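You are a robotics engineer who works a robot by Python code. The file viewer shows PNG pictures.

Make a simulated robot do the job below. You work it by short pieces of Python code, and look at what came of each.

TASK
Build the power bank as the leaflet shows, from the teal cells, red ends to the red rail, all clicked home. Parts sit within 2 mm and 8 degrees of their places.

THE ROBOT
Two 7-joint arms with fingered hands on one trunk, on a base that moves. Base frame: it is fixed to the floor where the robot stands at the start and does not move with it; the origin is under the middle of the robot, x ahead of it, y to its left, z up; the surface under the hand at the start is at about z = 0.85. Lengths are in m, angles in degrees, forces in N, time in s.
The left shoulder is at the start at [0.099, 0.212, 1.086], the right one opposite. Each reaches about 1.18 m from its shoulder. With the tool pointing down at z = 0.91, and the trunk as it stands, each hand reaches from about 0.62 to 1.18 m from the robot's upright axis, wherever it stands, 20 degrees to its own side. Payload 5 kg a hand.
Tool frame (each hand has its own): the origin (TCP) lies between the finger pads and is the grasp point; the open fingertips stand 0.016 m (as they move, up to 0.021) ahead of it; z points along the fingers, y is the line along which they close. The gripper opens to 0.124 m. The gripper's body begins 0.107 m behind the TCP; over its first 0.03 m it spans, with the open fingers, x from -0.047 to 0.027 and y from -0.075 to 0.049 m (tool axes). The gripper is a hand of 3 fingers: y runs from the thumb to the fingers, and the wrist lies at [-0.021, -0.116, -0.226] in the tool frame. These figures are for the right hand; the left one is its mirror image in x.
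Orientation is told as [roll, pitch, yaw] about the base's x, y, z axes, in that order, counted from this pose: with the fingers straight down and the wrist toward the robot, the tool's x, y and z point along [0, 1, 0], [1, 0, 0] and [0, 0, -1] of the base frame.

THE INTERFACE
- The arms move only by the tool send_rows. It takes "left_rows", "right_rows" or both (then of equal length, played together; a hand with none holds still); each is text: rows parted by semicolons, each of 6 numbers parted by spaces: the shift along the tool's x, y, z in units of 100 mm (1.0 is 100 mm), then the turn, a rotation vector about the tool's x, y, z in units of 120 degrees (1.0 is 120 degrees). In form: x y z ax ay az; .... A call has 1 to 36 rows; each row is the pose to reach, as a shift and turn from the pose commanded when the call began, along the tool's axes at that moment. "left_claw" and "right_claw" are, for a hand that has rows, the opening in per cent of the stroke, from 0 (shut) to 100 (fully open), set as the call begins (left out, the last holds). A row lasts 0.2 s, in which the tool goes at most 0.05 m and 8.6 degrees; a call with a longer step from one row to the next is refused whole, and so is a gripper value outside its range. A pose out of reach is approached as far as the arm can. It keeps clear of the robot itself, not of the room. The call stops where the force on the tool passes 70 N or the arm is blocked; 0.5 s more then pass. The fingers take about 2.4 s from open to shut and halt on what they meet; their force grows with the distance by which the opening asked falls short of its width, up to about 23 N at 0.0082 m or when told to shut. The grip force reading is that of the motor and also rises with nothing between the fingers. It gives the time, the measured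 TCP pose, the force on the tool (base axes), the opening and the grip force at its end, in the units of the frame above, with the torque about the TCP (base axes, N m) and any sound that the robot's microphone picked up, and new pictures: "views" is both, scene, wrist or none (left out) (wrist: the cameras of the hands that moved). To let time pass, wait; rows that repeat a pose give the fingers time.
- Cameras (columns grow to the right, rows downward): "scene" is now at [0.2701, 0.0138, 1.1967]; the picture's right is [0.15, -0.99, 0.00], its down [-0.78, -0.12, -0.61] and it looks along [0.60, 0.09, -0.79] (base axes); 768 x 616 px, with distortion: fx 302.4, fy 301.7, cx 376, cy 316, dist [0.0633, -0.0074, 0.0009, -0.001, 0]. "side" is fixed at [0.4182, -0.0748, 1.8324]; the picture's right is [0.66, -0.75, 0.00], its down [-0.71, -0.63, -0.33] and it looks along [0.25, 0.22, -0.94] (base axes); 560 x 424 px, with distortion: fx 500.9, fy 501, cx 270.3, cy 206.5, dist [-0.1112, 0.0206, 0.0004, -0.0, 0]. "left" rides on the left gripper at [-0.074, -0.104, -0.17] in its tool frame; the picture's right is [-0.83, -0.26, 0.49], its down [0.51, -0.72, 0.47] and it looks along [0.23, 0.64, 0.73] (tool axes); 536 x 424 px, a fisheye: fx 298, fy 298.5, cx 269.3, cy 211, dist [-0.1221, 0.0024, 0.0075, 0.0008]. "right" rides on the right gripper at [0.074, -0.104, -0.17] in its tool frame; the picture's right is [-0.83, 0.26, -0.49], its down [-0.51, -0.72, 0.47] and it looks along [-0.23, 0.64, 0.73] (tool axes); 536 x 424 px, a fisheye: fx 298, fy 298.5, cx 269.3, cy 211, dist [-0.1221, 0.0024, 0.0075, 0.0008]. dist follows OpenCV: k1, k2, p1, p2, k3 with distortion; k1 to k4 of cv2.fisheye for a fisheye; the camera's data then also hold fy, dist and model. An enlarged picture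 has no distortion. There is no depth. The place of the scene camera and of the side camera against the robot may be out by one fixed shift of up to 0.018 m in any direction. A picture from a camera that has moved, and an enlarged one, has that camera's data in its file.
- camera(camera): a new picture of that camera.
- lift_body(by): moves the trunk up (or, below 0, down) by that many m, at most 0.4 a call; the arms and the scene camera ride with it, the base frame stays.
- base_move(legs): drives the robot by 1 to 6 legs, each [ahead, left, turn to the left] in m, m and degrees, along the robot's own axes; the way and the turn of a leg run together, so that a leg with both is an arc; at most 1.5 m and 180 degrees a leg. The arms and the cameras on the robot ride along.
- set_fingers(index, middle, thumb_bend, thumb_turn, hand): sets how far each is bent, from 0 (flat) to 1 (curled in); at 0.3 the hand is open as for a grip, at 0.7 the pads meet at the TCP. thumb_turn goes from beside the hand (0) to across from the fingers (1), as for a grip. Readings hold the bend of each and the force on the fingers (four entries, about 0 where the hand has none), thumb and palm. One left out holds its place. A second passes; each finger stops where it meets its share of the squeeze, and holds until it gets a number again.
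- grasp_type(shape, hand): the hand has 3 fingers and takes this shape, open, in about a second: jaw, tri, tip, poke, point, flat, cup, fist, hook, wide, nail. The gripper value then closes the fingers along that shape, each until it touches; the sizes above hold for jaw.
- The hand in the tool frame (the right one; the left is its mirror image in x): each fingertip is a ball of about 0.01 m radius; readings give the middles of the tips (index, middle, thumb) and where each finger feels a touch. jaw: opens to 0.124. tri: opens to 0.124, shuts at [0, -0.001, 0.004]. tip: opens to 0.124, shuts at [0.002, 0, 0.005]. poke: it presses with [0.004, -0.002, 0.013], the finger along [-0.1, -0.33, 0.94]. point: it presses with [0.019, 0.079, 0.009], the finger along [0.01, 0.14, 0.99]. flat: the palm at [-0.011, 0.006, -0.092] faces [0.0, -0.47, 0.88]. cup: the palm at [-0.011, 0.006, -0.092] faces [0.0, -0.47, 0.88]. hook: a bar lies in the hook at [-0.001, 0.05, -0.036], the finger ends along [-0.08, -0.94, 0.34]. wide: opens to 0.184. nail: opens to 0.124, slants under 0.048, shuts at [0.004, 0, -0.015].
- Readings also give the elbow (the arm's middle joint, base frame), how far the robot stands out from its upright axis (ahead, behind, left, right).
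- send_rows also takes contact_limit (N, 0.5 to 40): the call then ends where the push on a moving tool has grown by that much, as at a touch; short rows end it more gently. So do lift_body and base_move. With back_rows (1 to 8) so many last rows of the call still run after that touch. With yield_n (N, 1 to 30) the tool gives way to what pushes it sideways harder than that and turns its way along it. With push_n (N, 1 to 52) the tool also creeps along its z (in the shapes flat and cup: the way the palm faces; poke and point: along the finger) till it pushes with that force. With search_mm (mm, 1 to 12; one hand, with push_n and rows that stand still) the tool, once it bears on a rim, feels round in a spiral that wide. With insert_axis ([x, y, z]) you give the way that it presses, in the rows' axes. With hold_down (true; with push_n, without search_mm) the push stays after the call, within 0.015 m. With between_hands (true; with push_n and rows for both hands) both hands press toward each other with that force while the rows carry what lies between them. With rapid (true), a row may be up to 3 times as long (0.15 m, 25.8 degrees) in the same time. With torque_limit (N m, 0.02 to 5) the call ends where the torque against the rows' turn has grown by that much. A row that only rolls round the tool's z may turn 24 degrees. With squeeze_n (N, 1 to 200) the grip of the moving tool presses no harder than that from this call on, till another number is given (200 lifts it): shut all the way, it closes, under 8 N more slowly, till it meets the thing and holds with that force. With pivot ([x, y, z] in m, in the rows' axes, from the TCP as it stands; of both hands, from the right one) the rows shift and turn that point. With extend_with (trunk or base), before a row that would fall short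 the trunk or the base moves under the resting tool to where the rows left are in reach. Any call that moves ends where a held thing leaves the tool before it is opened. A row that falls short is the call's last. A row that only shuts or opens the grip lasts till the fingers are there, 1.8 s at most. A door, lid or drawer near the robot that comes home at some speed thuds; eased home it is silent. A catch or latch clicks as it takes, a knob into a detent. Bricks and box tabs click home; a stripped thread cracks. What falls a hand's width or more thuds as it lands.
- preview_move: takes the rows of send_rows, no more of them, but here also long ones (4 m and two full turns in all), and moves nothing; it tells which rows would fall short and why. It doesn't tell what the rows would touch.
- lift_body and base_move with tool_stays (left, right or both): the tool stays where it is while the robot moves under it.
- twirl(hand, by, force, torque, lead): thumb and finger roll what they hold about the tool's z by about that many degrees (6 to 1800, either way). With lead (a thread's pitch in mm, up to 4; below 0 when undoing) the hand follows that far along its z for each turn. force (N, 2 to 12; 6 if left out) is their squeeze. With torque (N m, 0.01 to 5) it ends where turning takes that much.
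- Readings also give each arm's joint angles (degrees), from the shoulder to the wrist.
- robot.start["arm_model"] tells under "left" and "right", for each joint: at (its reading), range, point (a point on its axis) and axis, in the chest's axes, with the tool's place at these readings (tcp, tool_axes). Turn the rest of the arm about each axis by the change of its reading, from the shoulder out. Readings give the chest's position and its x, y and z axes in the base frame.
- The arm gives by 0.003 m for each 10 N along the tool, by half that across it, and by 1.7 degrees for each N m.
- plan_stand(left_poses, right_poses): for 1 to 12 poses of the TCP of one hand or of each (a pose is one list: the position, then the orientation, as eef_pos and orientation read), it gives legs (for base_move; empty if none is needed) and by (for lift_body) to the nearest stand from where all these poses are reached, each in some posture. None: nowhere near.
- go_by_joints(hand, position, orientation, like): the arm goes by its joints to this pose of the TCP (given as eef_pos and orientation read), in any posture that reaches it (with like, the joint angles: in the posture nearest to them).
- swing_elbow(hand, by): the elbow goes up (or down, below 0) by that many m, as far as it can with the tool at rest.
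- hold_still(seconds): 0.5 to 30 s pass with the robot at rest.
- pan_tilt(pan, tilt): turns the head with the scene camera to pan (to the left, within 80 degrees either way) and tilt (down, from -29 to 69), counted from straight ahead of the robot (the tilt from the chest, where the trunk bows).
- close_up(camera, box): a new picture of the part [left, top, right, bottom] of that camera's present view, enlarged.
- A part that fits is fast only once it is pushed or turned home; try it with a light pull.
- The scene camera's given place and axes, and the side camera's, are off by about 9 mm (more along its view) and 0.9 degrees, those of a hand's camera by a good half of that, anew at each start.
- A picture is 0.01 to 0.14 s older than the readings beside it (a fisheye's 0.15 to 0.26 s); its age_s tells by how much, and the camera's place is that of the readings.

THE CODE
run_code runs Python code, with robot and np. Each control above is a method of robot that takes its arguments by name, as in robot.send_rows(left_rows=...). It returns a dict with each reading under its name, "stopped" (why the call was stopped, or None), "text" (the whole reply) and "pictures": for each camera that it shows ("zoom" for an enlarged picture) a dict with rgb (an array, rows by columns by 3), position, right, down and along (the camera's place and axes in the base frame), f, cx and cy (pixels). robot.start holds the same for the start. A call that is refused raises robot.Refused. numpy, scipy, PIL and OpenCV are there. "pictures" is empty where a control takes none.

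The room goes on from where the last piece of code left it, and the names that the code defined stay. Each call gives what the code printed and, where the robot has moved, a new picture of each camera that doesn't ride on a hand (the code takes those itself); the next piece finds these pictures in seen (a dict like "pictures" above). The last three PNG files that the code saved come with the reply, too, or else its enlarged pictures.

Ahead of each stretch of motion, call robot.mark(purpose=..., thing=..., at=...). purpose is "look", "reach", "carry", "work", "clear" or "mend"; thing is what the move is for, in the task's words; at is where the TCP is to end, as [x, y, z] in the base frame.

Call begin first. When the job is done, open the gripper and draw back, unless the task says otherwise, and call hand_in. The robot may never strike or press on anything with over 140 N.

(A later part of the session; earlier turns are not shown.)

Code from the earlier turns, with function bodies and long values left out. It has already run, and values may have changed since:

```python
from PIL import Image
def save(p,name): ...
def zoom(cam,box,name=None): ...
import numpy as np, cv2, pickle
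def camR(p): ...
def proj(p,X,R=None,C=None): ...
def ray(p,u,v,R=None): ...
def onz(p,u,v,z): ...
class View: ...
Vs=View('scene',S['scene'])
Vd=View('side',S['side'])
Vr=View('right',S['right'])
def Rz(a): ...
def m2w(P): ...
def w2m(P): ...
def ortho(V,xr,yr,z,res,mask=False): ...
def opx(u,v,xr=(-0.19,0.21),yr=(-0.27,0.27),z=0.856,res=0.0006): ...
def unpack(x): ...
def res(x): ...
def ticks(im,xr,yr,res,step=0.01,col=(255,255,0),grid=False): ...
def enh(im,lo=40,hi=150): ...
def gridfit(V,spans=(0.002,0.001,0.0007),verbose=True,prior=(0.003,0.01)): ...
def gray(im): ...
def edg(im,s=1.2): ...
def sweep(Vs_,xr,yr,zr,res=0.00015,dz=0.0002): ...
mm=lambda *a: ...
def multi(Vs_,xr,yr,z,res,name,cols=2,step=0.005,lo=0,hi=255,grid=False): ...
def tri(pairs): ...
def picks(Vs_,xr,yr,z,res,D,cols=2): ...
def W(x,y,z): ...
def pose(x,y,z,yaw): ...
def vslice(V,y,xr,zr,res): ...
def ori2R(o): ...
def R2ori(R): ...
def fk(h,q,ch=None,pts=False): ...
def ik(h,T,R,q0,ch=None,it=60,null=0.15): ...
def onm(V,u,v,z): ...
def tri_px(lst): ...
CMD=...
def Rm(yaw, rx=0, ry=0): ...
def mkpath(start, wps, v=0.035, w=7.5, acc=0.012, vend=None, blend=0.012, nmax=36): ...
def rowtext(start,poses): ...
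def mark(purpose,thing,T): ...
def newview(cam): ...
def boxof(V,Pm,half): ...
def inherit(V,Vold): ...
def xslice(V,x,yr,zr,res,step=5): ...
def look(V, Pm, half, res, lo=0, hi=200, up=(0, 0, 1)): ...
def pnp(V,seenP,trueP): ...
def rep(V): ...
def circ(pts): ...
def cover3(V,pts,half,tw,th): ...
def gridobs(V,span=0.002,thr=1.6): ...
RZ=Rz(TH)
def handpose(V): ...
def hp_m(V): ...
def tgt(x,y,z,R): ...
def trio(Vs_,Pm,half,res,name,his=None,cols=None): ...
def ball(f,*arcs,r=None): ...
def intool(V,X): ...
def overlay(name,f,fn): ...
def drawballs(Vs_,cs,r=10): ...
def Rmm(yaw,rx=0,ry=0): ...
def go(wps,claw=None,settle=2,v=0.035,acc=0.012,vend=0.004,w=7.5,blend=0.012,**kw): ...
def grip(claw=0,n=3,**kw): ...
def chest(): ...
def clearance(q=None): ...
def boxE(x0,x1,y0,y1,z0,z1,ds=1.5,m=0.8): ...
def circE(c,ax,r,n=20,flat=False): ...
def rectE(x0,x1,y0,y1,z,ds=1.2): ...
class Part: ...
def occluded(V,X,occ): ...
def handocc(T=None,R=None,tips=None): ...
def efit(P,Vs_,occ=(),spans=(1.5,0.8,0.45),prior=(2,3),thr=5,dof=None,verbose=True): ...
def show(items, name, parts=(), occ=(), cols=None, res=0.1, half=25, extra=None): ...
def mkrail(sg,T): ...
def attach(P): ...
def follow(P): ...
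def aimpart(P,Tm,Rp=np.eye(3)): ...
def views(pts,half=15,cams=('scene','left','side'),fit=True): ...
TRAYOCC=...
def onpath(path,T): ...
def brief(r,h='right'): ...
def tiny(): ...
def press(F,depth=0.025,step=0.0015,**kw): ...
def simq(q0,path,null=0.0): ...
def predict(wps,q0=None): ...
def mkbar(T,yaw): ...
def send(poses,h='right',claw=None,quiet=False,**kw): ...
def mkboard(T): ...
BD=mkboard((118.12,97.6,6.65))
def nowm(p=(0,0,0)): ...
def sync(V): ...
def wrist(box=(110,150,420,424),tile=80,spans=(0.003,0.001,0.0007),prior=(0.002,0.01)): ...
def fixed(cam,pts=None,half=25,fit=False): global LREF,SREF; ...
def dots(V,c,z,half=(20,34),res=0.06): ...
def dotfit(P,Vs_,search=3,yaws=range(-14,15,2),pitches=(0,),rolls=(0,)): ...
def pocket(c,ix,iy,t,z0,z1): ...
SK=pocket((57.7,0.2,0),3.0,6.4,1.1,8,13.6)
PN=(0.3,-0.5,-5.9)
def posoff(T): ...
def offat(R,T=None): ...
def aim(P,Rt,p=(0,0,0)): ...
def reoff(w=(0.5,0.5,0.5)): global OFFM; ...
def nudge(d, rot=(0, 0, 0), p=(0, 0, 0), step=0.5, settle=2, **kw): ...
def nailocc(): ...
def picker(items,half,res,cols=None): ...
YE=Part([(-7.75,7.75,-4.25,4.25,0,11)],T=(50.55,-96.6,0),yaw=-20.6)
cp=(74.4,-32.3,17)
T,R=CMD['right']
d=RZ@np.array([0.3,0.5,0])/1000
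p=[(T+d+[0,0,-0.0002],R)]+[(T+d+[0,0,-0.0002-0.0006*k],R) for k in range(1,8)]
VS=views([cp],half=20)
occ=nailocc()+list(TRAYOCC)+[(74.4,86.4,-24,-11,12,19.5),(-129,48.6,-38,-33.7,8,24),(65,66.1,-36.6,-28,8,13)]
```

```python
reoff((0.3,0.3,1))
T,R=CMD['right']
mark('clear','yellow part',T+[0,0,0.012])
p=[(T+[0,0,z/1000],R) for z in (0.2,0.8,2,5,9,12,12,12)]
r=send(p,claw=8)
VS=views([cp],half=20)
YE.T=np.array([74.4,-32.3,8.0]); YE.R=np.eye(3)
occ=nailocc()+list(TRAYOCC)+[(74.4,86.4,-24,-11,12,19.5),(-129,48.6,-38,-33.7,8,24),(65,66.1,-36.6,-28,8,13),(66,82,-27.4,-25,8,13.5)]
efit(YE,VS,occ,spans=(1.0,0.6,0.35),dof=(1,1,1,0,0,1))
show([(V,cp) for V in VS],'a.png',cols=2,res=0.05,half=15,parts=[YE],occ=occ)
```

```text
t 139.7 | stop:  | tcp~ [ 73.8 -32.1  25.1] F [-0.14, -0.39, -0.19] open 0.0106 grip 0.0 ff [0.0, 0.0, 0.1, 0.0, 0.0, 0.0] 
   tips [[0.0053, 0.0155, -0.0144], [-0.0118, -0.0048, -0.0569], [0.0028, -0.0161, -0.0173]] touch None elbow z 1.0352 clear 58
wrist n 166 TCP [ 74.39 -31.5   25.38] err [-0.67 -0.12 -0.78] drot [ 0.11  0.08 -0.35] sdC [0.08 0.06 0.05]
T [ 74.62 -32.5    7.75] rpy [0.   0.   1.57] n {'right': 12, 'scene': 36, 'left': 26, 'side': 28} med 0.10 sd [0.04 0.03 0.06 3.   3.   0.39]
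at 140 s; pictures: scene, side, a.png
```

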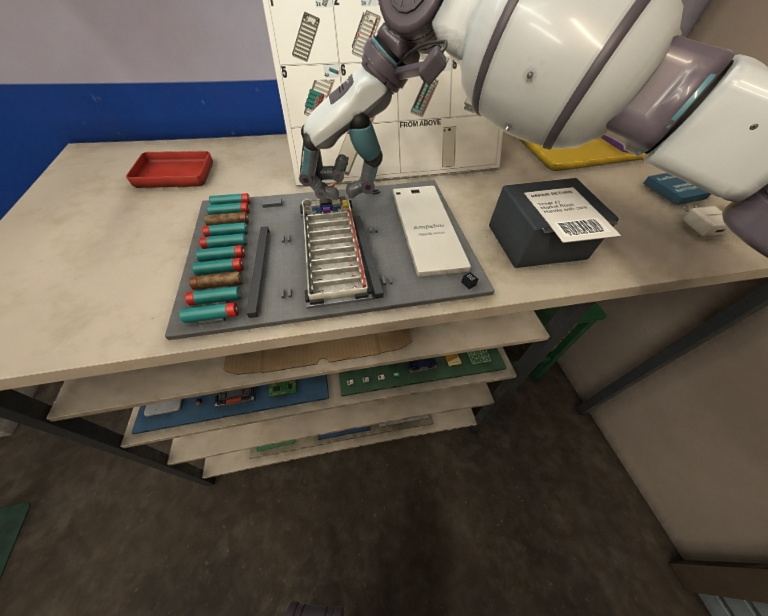

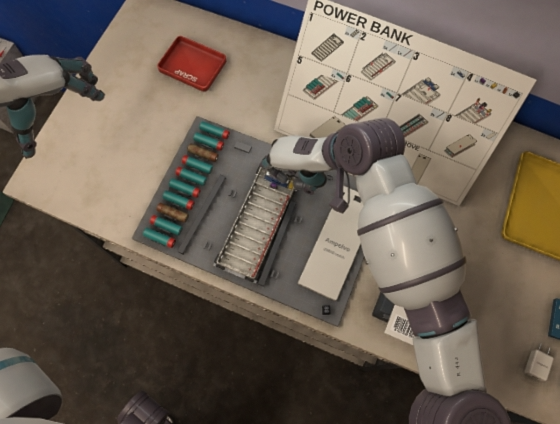

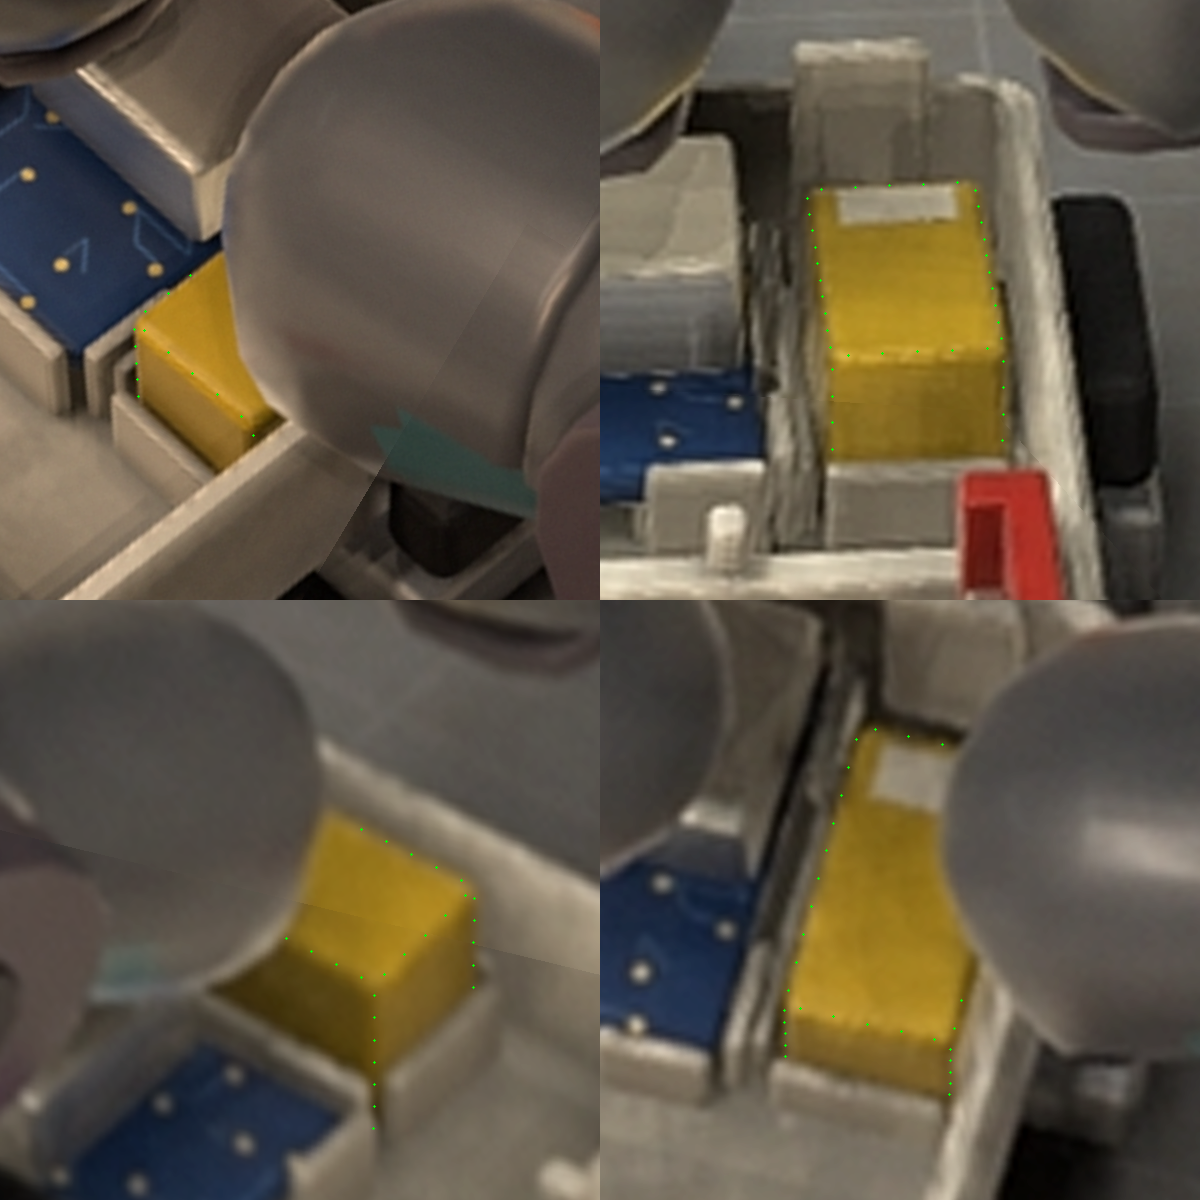

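```python
DP=Part([(-6.7,6.7,-8.25,8.25,0,14)],T=(-130.8,-187.1,0),yaw=-67.1)
cd=(-130.8,-187.1,8); cs_=(76.5,0,15)
V2=[VS[0]]+[fixed(cm,[cd,cs_],14,fit=(cm!='side')) for cm in ('scene','left','side')]
efit(DP,V2[1:]+[Vs,Vd,Vr],spans=(1.0,0.6,0.4),dof=(1,1,0,0,0,1))
show([(V,cd) for V in (V2[1],V2[3],Vr)]+[(V,cs_) for V in (V2[1],V2[3],V2[0])],'a.png',cols=3,res=0.065,half=15,parts=[DP])
z=robot.close_up(camera='side',box=[440,75,510,145]); Image.fromarray(z['pictures']['zoom']['rgb']).save('b.png')
import os; print(sorted(os.listdir('.')))
```

```text
T [-130.92 -186.97    0.  ] rpy [  0.     0.   -67.52] n {'scene': 84, 'left': 59, 'side': 57, 'right': 38} med 0.10 sd [0.02 0.02 2.   3.   3.   0.16]
['.link', '.mark', '.new', '.shown', 'a.png', 'b.png', 'c.png', 'now.json', 'pics', 'printed.txt', 'r.png']
at 140 s; pictures: a.png, b.png
```

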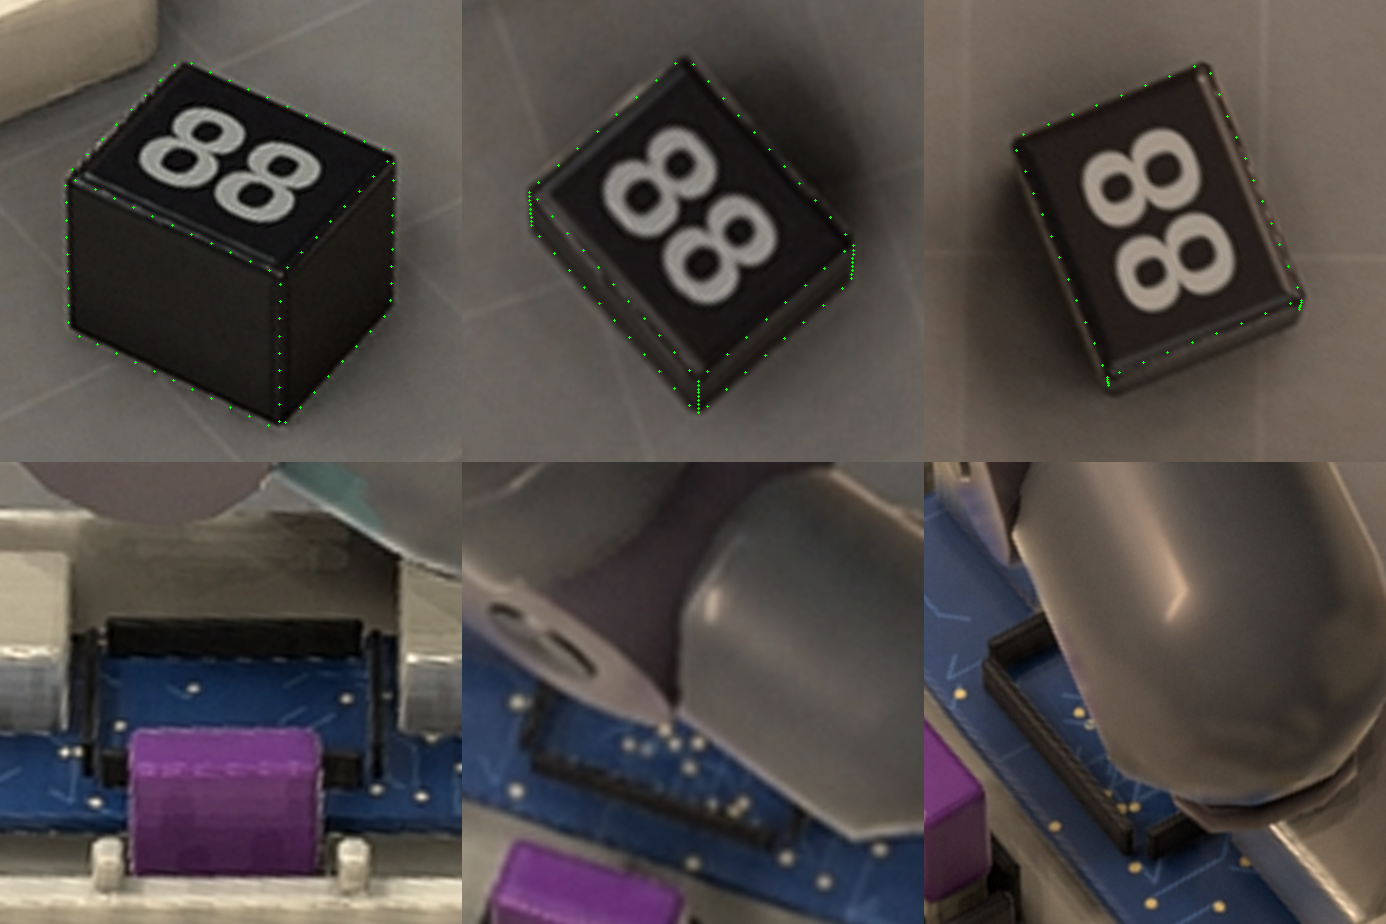

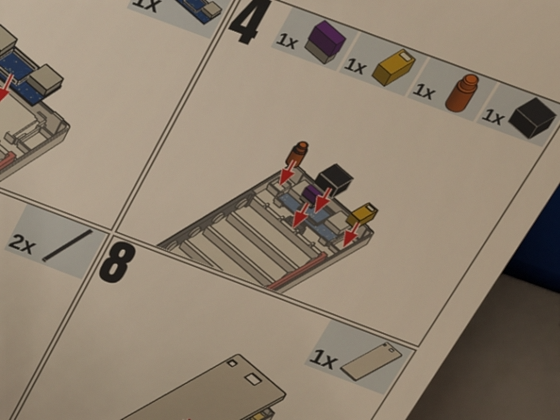

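```python
reoff((0.3,0.3,0.3))
T,R=CMD['right']
Rd=Rmm(22.5,3)
tg=aim((-130.9,-187.0,18.5),Rd,PN)
wps=[(T+[0,0,0.012],R),aim((-110,-172,50),Rmm(30,3),PN),aim((-130.9,-187.0,34),Rd,PN),tg]
predict(wps)
predict(wps+[aim((-130.9,-187.0,11.5),Rd,PN)])
```

```text
pred q [119.  56. -80. 134.  69. -64.  41.] elbow z 1.059 min clear 74 min margin 10 err 0.0000
pred q [118.  56. -80. 134.  68. -63.  41.] elbow z 1.056 min clear 74 min margin 10 err 0.0000
at 140 s; pictures: none, as the robot has not moved
```

```python
tg=aim((-130.9,-187.0,16.0),Rd,PN); wps[-1]=tg
mark('reach','display',aim((-130.9,-187.0,11.8),Rd,PN)[0])
r=go(wps,claw=14)
cd=(-130.9,-187,10)
VS=views([cd],half=24)
print(nowm(PN)[0])
show([(V,cd) for V in VS],'a.png',cols=2,res=0.09,half=26,parts=[DP],occ=nailocc())
```

```text
t 143.0 | stop:  | tcp~ [-130.9 -187.5    8.3] F [0.18, 0.1, 0.2] open 0.0171 grip 0.1 ff [0.1, 0.0, 0.0, 0.0, 0.0, 0.0] 
   tips [[0.0051, 0.0186, -0.0134], [-0.0118, -0.0048, -0.0569], [0.0031, -0.0206, -0.0177]] touch None elbow z 1.0511 clear 128
wrist n 68 TCP [-131.56 -185.62    8.28] err [-1.24  1.16 -1.83] drot [ 0.14 -0.24 -0.43] sdC [0.13 0.18 0.17]
[-132.1625 -185.8529   14.1704]
at 143 s; pictures: scene, side, a.png
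```

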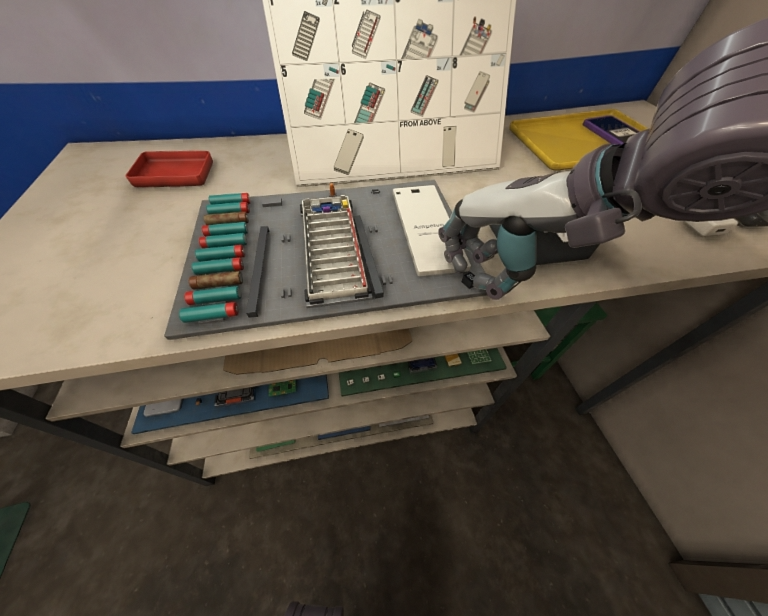

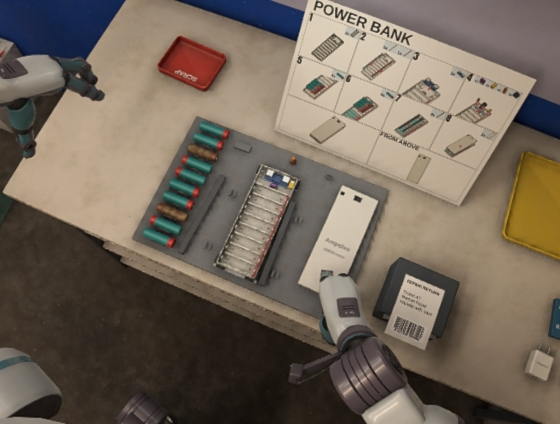

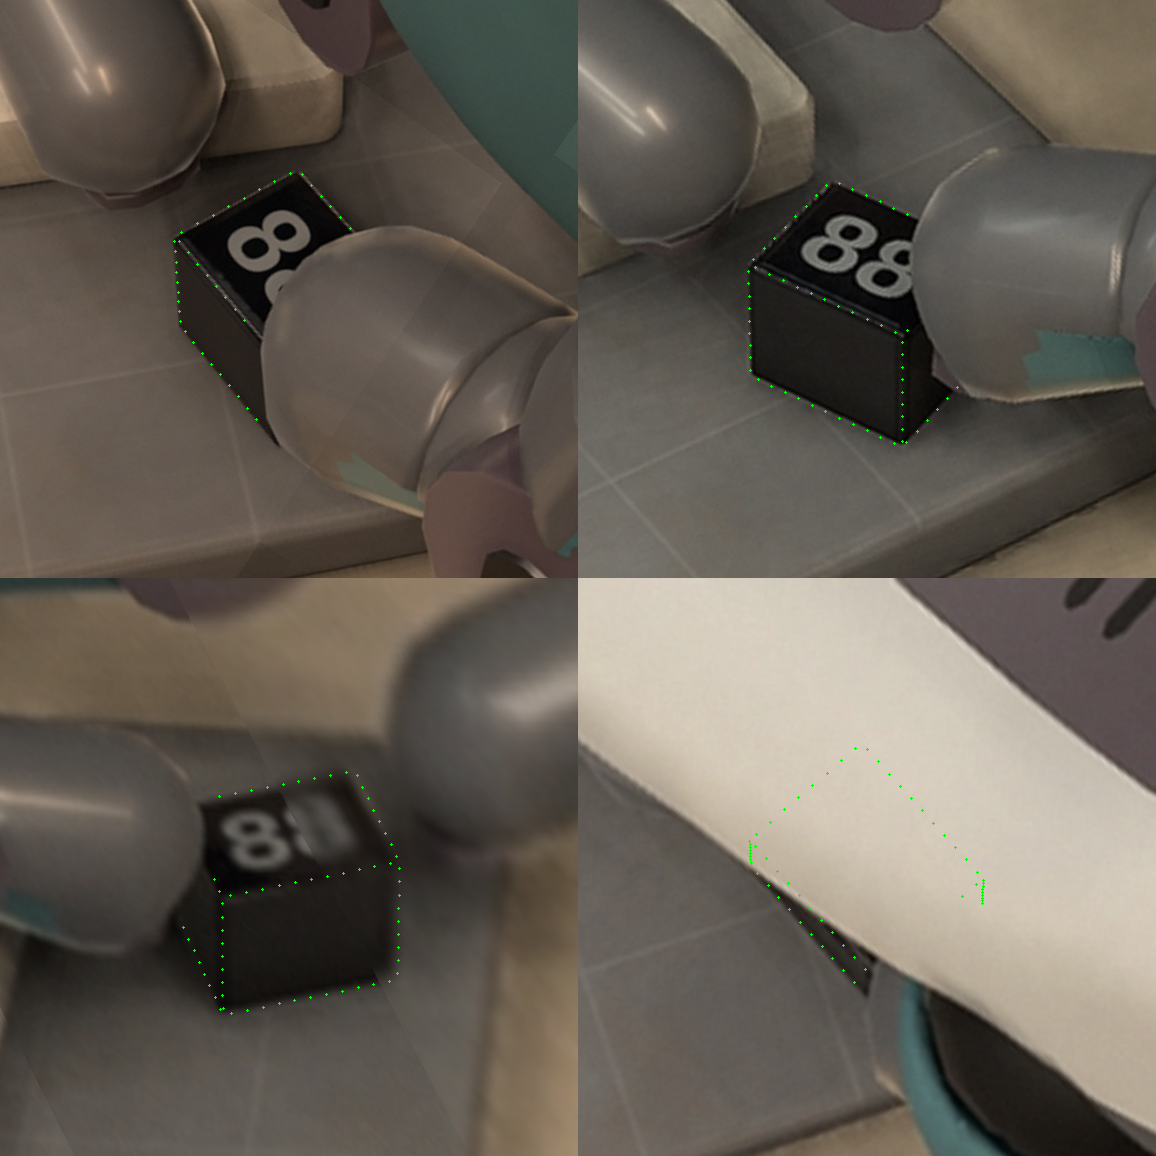

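```python
r=nudge((0.9,-0.9,-2.6),step=1.2)
V=wrist(); sync(V); print(nowm(PN)[0])
tiny()
```

```text
t 144.1 | stop:  | tcp~ [-129.9 -188.3    7.1] F [0.3, 0.25, 0.09] open 0.0171 grip 0.1 ff [0.1, 0.0, 0.0, 0.0, 0.0, 0.1] 
   tips [[0.0051, 0.0186, -0.0134], [-0.0118, -0.0048, -0.0569], [0.0031, -0.0206, -0.0177]] touch None elbow z 1.0513 clear 126
wrist n 68 TCP [-130.08 -186.95    6.35] err [-0.66  0.72 -1.15] drot [ 0.18 -0.27 -0.37] sdC [0.14 0.2  0.17]
[-130.6892 -187.1895   12.2443]
at 144 s; pictures: scene, side
```

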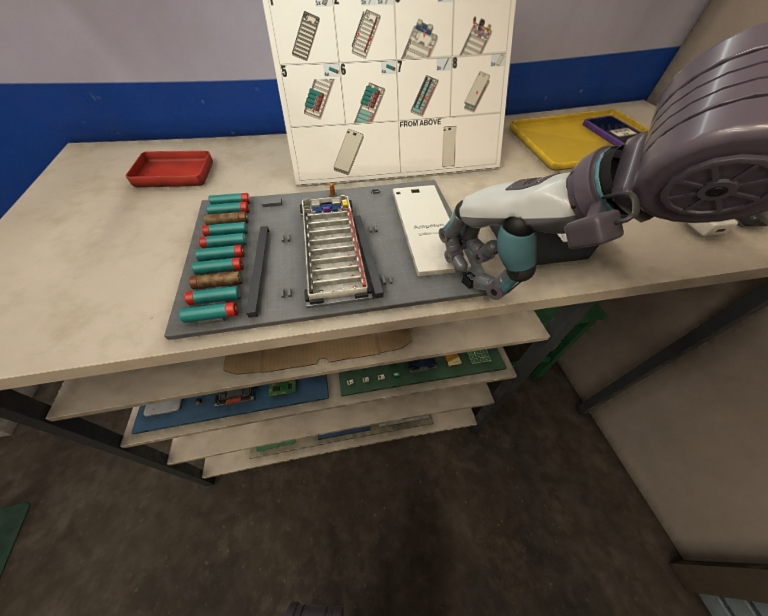

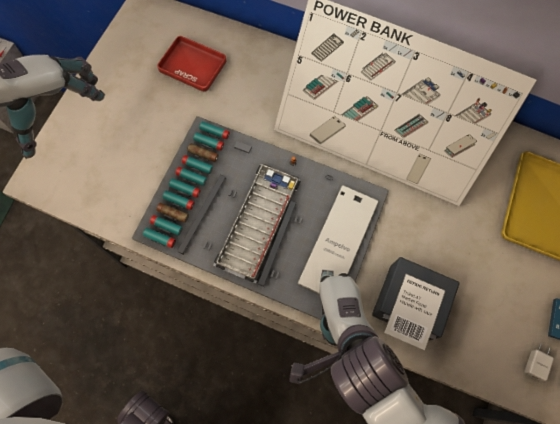

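```python
r=nudge((0,0,-1.0),step=1.0,settle=1)
r=grip(0,n=4,squeeze_n=6)
VS=views([cd],half=22,cams=('scene','left'))
occ=nailocc()
efit(DP,VS,occ,spans=(1.5,0.8,0.4))
attach(DP); print(DP.hT, nowm(PN)[0])
show([(V,cd) for V in VS],'a.png',cols=3,res=0.09,half=22,parts=[DP],occ=occ)
```

```text
t 144.8 | stop:  | tcp~ [-129.9 -188.3    7.1] F [-0.2, -0.2, 0.6] open 0.0171 grip 0.0 ff [0.1, 0.0, 0.0, 0.0, 0.0, 0.1] 
   tips [[0.0051, 0.0186, -0.0134], [-0.0118, -0.0048, -0.0569], [0.0031, -0.0206, -0.0177]] touch None elbow z 1.0513 clear 126
t 146.4 | stop:  | tcp~ [-129.9 -188.3    7.1] F [0.1, -0.1, 0.17] open 0.0099 grip 5.6 ff [5.2, 0.1, 0.1, 0.0, 5.1, 0.0] 
   tips [[0.0045, 0.0153, -0.0143], [-0.0119, -0.0031, -0.0683], [0.0035, -0.0174, -0.0168]] touch [[0.0007, 0.0075, -0.0065], None, [-0.0019, -0.009, -0.0058]] elbow z 1.0513 clear 126
wrist n 64 TCP [-130.09 -187.02    6.34] err [-0.67  0.65 -0.16] drot [ 0.15 -0.27 -0.4 ] sdC [0.14 0.2  0.17]
T [-130.39 -186.48    0.6 ] rpy [  0.25   0.45 -63.62] n {'right': 32, 'scene': 49, 'left': 42} med 0.09 sd [0.05 0.05 0.07 0.28 0.41 0.31]
[ 0.3336 -0.2207  5.7623] [-130.6962 -187.2528   12.2331]
at 146 s; pictures: scene, side, a.png
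```

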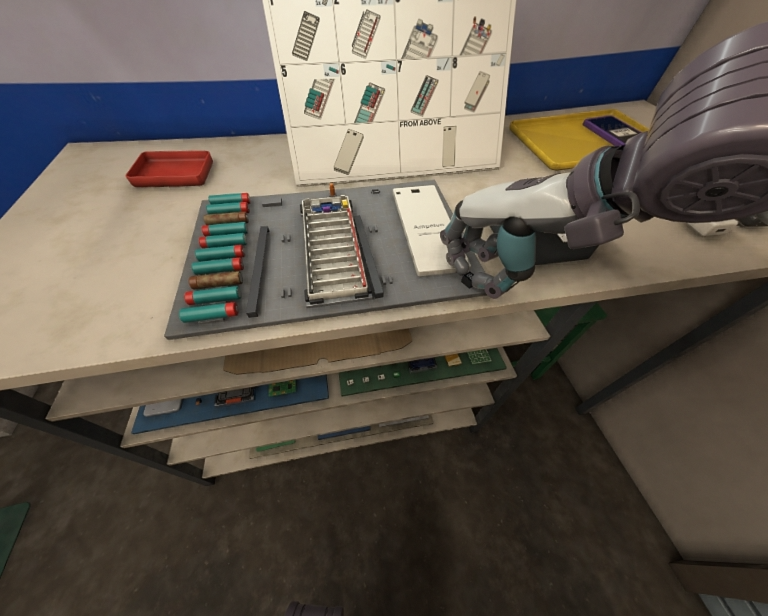

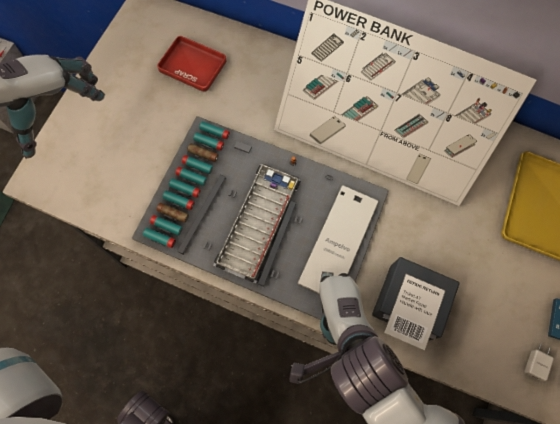

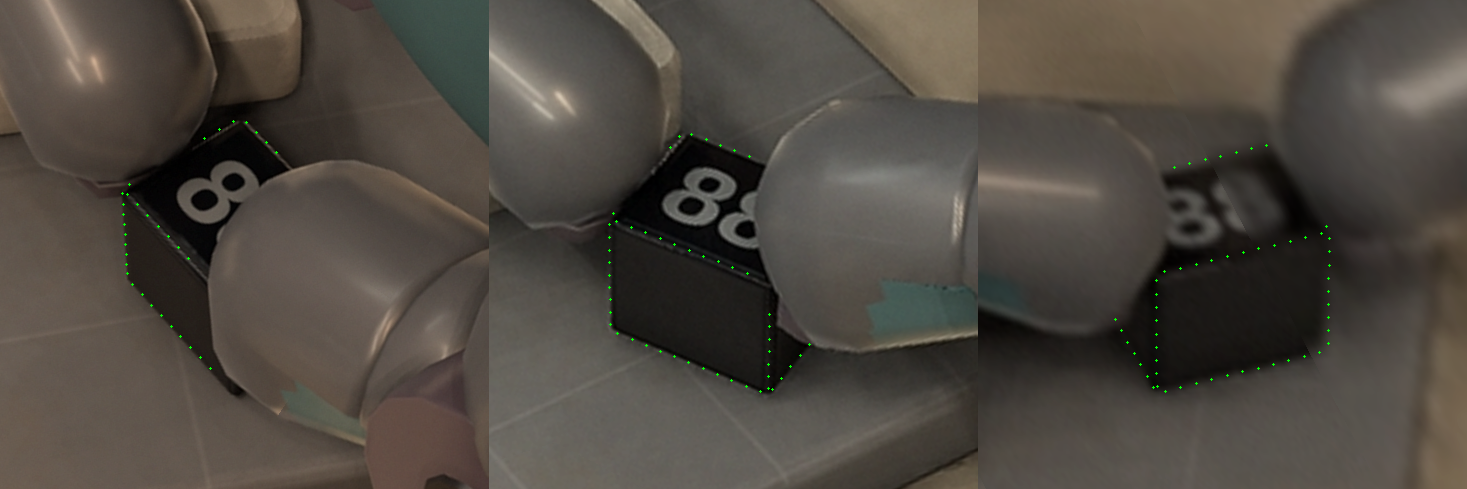

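```python
cs_=(76.5,0,15); cb=(74.4,32.3,14)
V2=[fixed(cm,[cs_,cb,(74,-32,15),(128,-15,15)],16,fit=(cm!='side')) for cm in ('scene','left','side')]
print(SK.boxes,SK.pose(),BD.pose())
occ3=list(TRAYOCC)+[(55,60.3,-6,6.5,8,22.6),(74.4,86.9,-24.2,-11,12,19.5),(74.4,86.9,11,24,12,19.5)]
import copy
BD2=copy.deepcopy(BD); efit(BD2,V2,occ3[:-2],spans=(0.6,0.4),dof=(1,1,0,0,0,1))
SK2=copy.deepcopy(SK); SK2.T=BD2.pt(BD.R.T@(SK.T-BD.T)); print(SK2.pose())
SK2=pocket((76.6,-0.1,0),7.2,8.75,1.0,12.7,15.6); efit(SK2,V2,occ3,spans=(0.6,0.4),dof=(1,1,0,0,0,1))
show([(V,cs_) for V in V2]+[(V,cb) for V in V2],'a.png',cols=3,res=0.06,half=15,parts=[SK2],occ=occ3)
```

```text
[array([ 3. ,  4.1, -5.8,  5.8,  8. , 13.6]), array([-4.1, -3. , -5.8,  5.8,  8. , 13.6]), array([-2.4,  2.4,  6.4,  7.5,  8. , 13.6]), array([-2.4,  2.4, -7.5, -6.4,  8. , 13.6])] T [57.7  0.2  0. ] rpy [0. 0. 0.] T [76.37  0.02 11.18] rpy [ 0.11  0.14 -0.22]
T [76.61 -0.17 11.18] rpy [0.11 0.14 0.03] n {'scene': 210, 'left': 217, 'side': 289} med 0.15 sd [0.01 0.01 2.   3.   3.   0.05]
T [57.94 -0.07  0.  ] rpy [0. 0. 0.]
T [76.69 -0.31  0.  ] rpy [ 0.    0.   -0.09] n {'scene': 82, 'left': 84, 'side': 124} med 0.15 sd [0.02 0.02 2.   3.   3.   0.15]
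at 146 s; pictures: a.png
```

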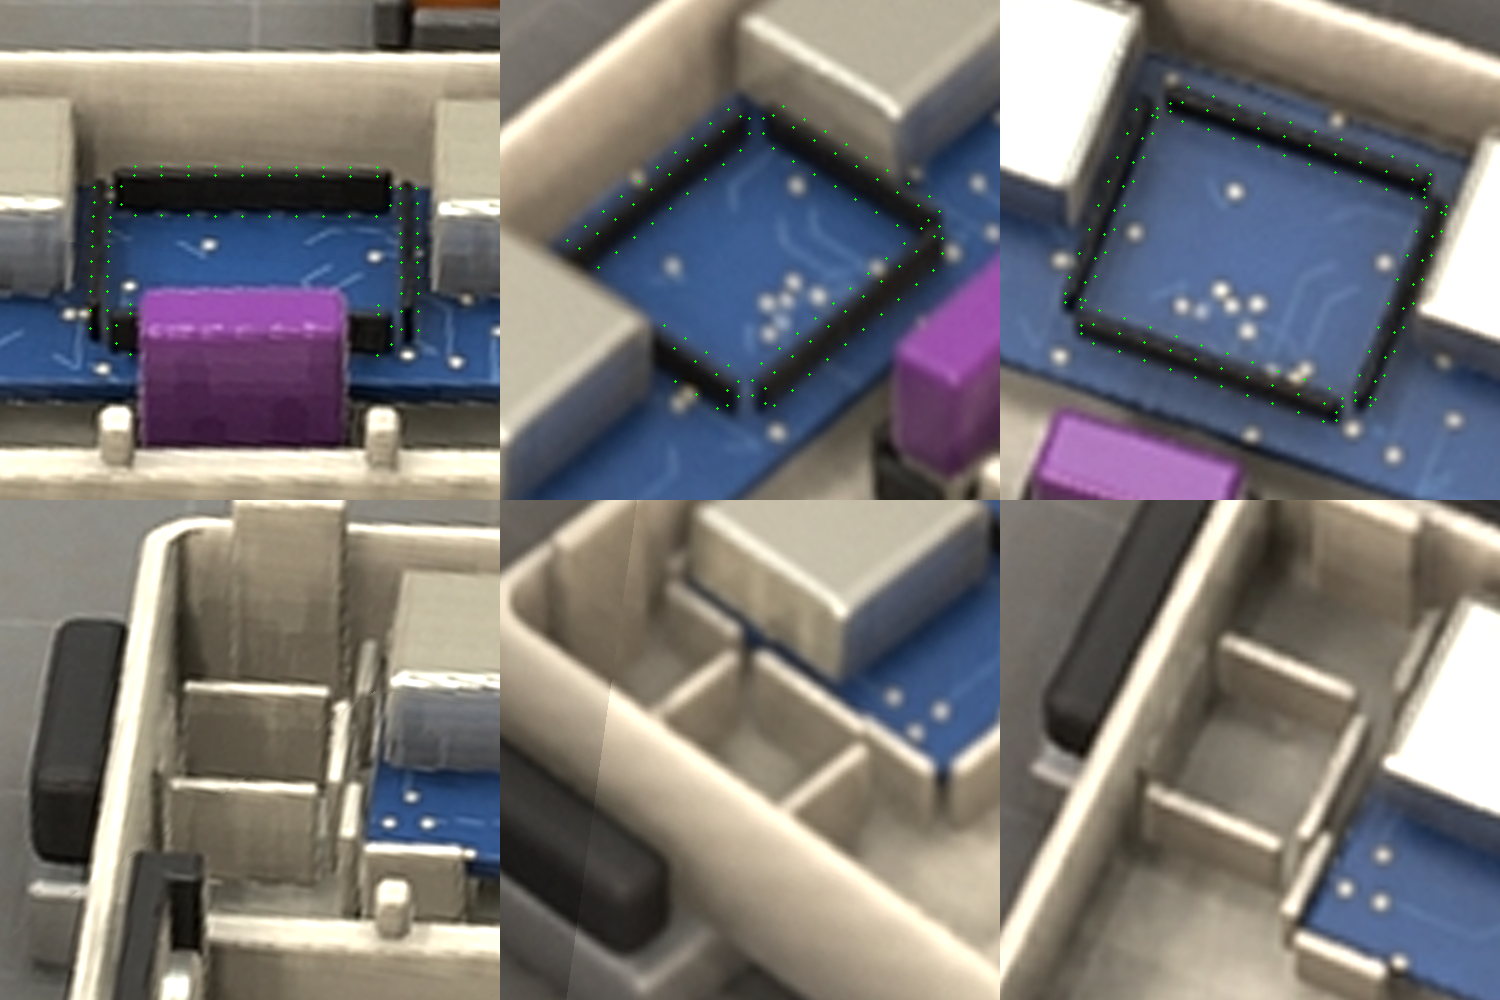

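```python
for ix,iy,t in [(7.3,8.85,0.7),(7.35,8.9,0.6)]:
    SK2=pocket((76.6,-0.2,0),ix,iy,t,12.8,15.6); efit(SK2,V2,occ3,spans=(0.5,0.35),dof=(1,1,0,0,0,0))
for ix,t in [(5.0,0.8),(5.1,0.7),(4.9,0.9)]:
    PBT=pocket((74.4,32.3,0),ix,ix,t,8,15); efit(PBT,V2,occ3,spans=(0.5,0.35),dof=(1,1,0,0,0,0))
VB=V2
reoff((0.3,0.3,0.5))
T,R=CMD['right']
tg=aimpart(DP,(76.6,-0.2,24.0))
mid=aimpart(DP,(62,-12,38),Rz(np.radians(-3)))
wps=[(T+[0,0,0.026],R),mid,aimpart(DP,(76.6,-0.2,32.0)),tg]
predict(wps)
mark('carry','display',aimpart(DP,(76.6,-0.2,13))[0])
r=go(wps,v=0.03,acc=0.008)
cs_=(76.6,-0.2,24)
VS=views([cs_],half=26)
follow(DP); print(DP.pose())
occ=nailocc()+occ3
efit(DP,VS,occ,spans=(1.2,0.7,0.4))
attach(DP); print(DP.hT, nowm(PN)[0])
show([(V,cs_) for V in VS],'a.png',cols=2,res=0.07,half=21,parts=[DP],occ=occ)
```

```text
T [76.59 -0.2   0.  ] rpy [0. 0. 0.] n {'scene': 89, 'left': 98, 'side': 127} med 0.11 sd [0.02 0.02 2.   3.   3.   3.  ]
T [76.56 -0.19  0.  ] rpy [0. 0. 0.] n {'scene': 93, 'left': 107, 'side': 133} med 0.12 sd [0.02 0.02 2.   3.   3.   3.  ]
T [74.52 32.26  0.  ] rpy [0. 0. 0.] n {'scene': 76, 'left': 45, 'side': 97} med 0.10 sd [0.02 0.02 2.   3.   3.   3.  ]
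T [74.54 32.27  0.  ] rpy [0. 0. 0.] n {'scene': 85, 'left': 53, 'side': 109} med 0.13 sd [0.03 0.02 2.   3.   3.   3.  ]
T [74.51 32.29  0.  ] rpy [0. 0. 0.] n {'scene': 76, 'left': 44, 'side': 97} med 0.09 sd [0.02 0.02 2.   3.   3.   3.  ]
pred q [119.  15. -76.  81. 108. -73. -41.] elbow z 1.041 min clear 67 min margin 11 err 0.0000
t 150.1 | stop:  | tcp~ [77.4 -0.8 30.1] F [0.05, 0.05, 0.05] open 0.0099 grip 5.7 ff [5.1, 0.0, 0.0, 0.0, 5.1, 0.1] 
   tips [[0.0045, 0.0153, -0.0143], [-0.012, -0.0029, -0.0714], [0.0035, -0.0174, -0.0168]] touch [[-0.0008, 0.0089, -0.0061], None, [-0.0016, -0.0079, -0.0069]] elbow z 1.0335 clear 58
wrist n 199 TCP [77.49  0.19 29.96] err [0.31 0.34 0.21] drot [ 0.19 -0.23 -0.49] sdC [0.09 0.08 0.06]
T [76.94  0.16 24.21] rpy [ 0.19 -0.23 -0.49]
T [77.1   0.19 23.55] rpy [ 0.87 -0.31 -0.35] n {'right': 37, 'scene': 50, 'left': 49, 'side': 38} med 0.09 sd [0.03 0.03 0.04 0.34 0.21 0.3 ]
[ 0.144  -0.1927  6.4102] [77.3537 -0.4482 35.8503]
at 150 s; pictures: scene, side, a.png
```

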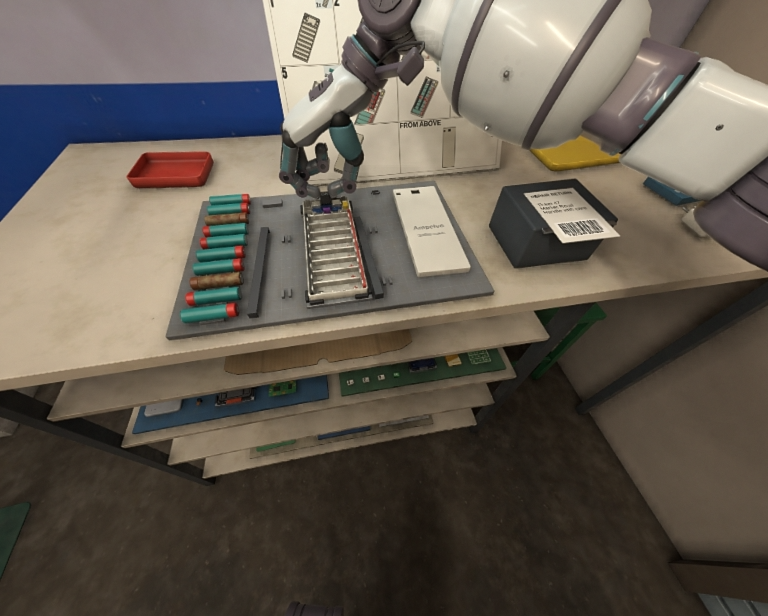

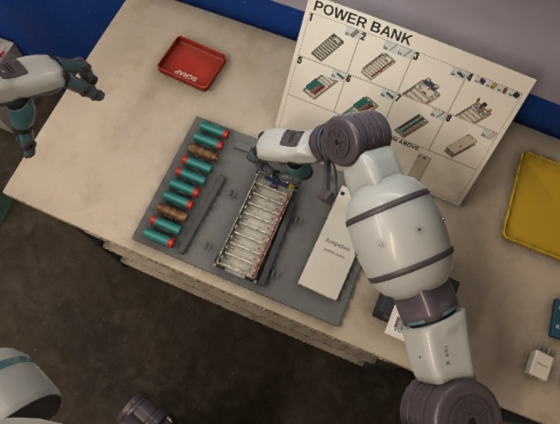

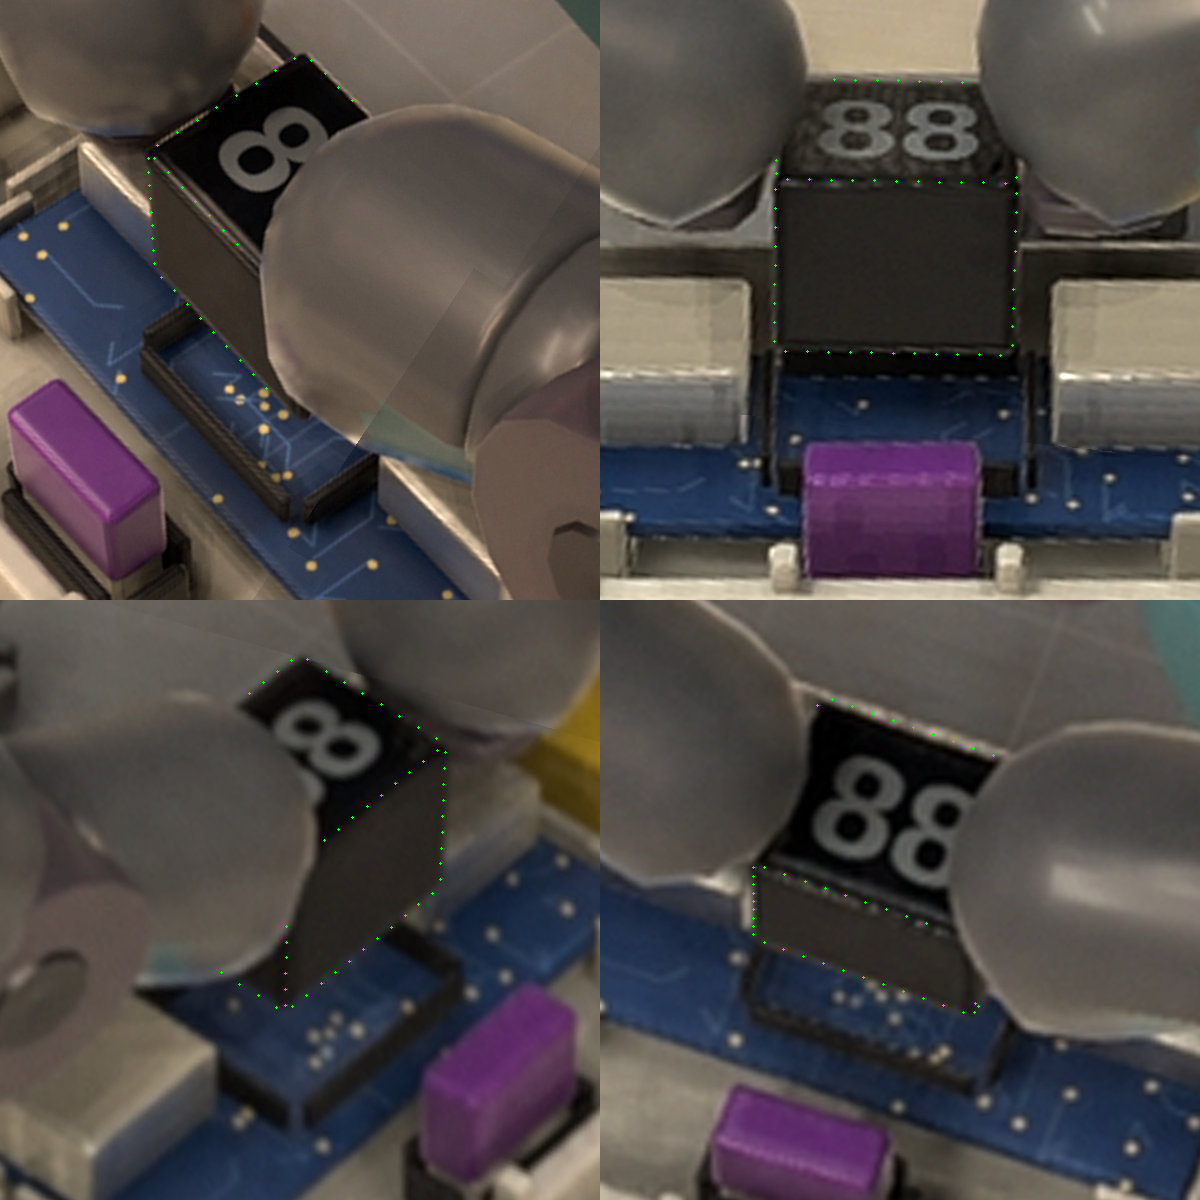

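```python
r=nudge((-0.2,-0.25,-6.3),step=2.0,contact_limit=2.0)
cs_=(76.6,-0.2,20)
VS=views([cs_],half=22)
follow(DP); print(DP.pose())
occ=nailocc()+occ3
efit(DP,VS,occ,spans=(0.7,0.4))
attach(DP); print(DP.hT, nowm(PN)[0])
show([(V,cs_) for V in VS],'a.png',cols=2,res=0.06,half=18,parts=[DP],occ=occ)
```

```text
t 151.5 | stop:  | tcp~ [78.2 -0.1 24.2] F [-0.18, 0.3, 0.74] open 0.0099 grip 5.9 ff [5.1, 0.1, 0.1, 0.0, 5.0, 0.0] 
   tips [[0.0045, 0.0153, -0.0143], [-0.012, -0.0029, -0.0714], [0.0035, -0.0174, -0.0168]] touch [[-0.0008, 0.0083, -0.0057], None, [-0.0015, -0.0085, -0.0055]] elbow z 1.0297 clear 53
wrist n 193 TCP [77.9  -0.03 23.87] err [0.93 0.36 0.42] drot [ 0.2  -0.25 -0.49] sdC [0.08 0.06 0.05]
T [77.52 -0.03 17.46] rpy [ 0.88 -0.33 -0.36]
T [77.5   0.17 17.69] rpy [ 1.48 -0.36 -0.56] n {'right': 35, 'scene': 48, 'left': 42, 'side': 41} med 0.12 sd [0.03 0.03 0.04 0.34 0.18 0.26]
[0.1958 0.0106 6.1864] [77.7676 -0.6744 29.7601]
at 152 s; pictures: scene, side, a.png
```

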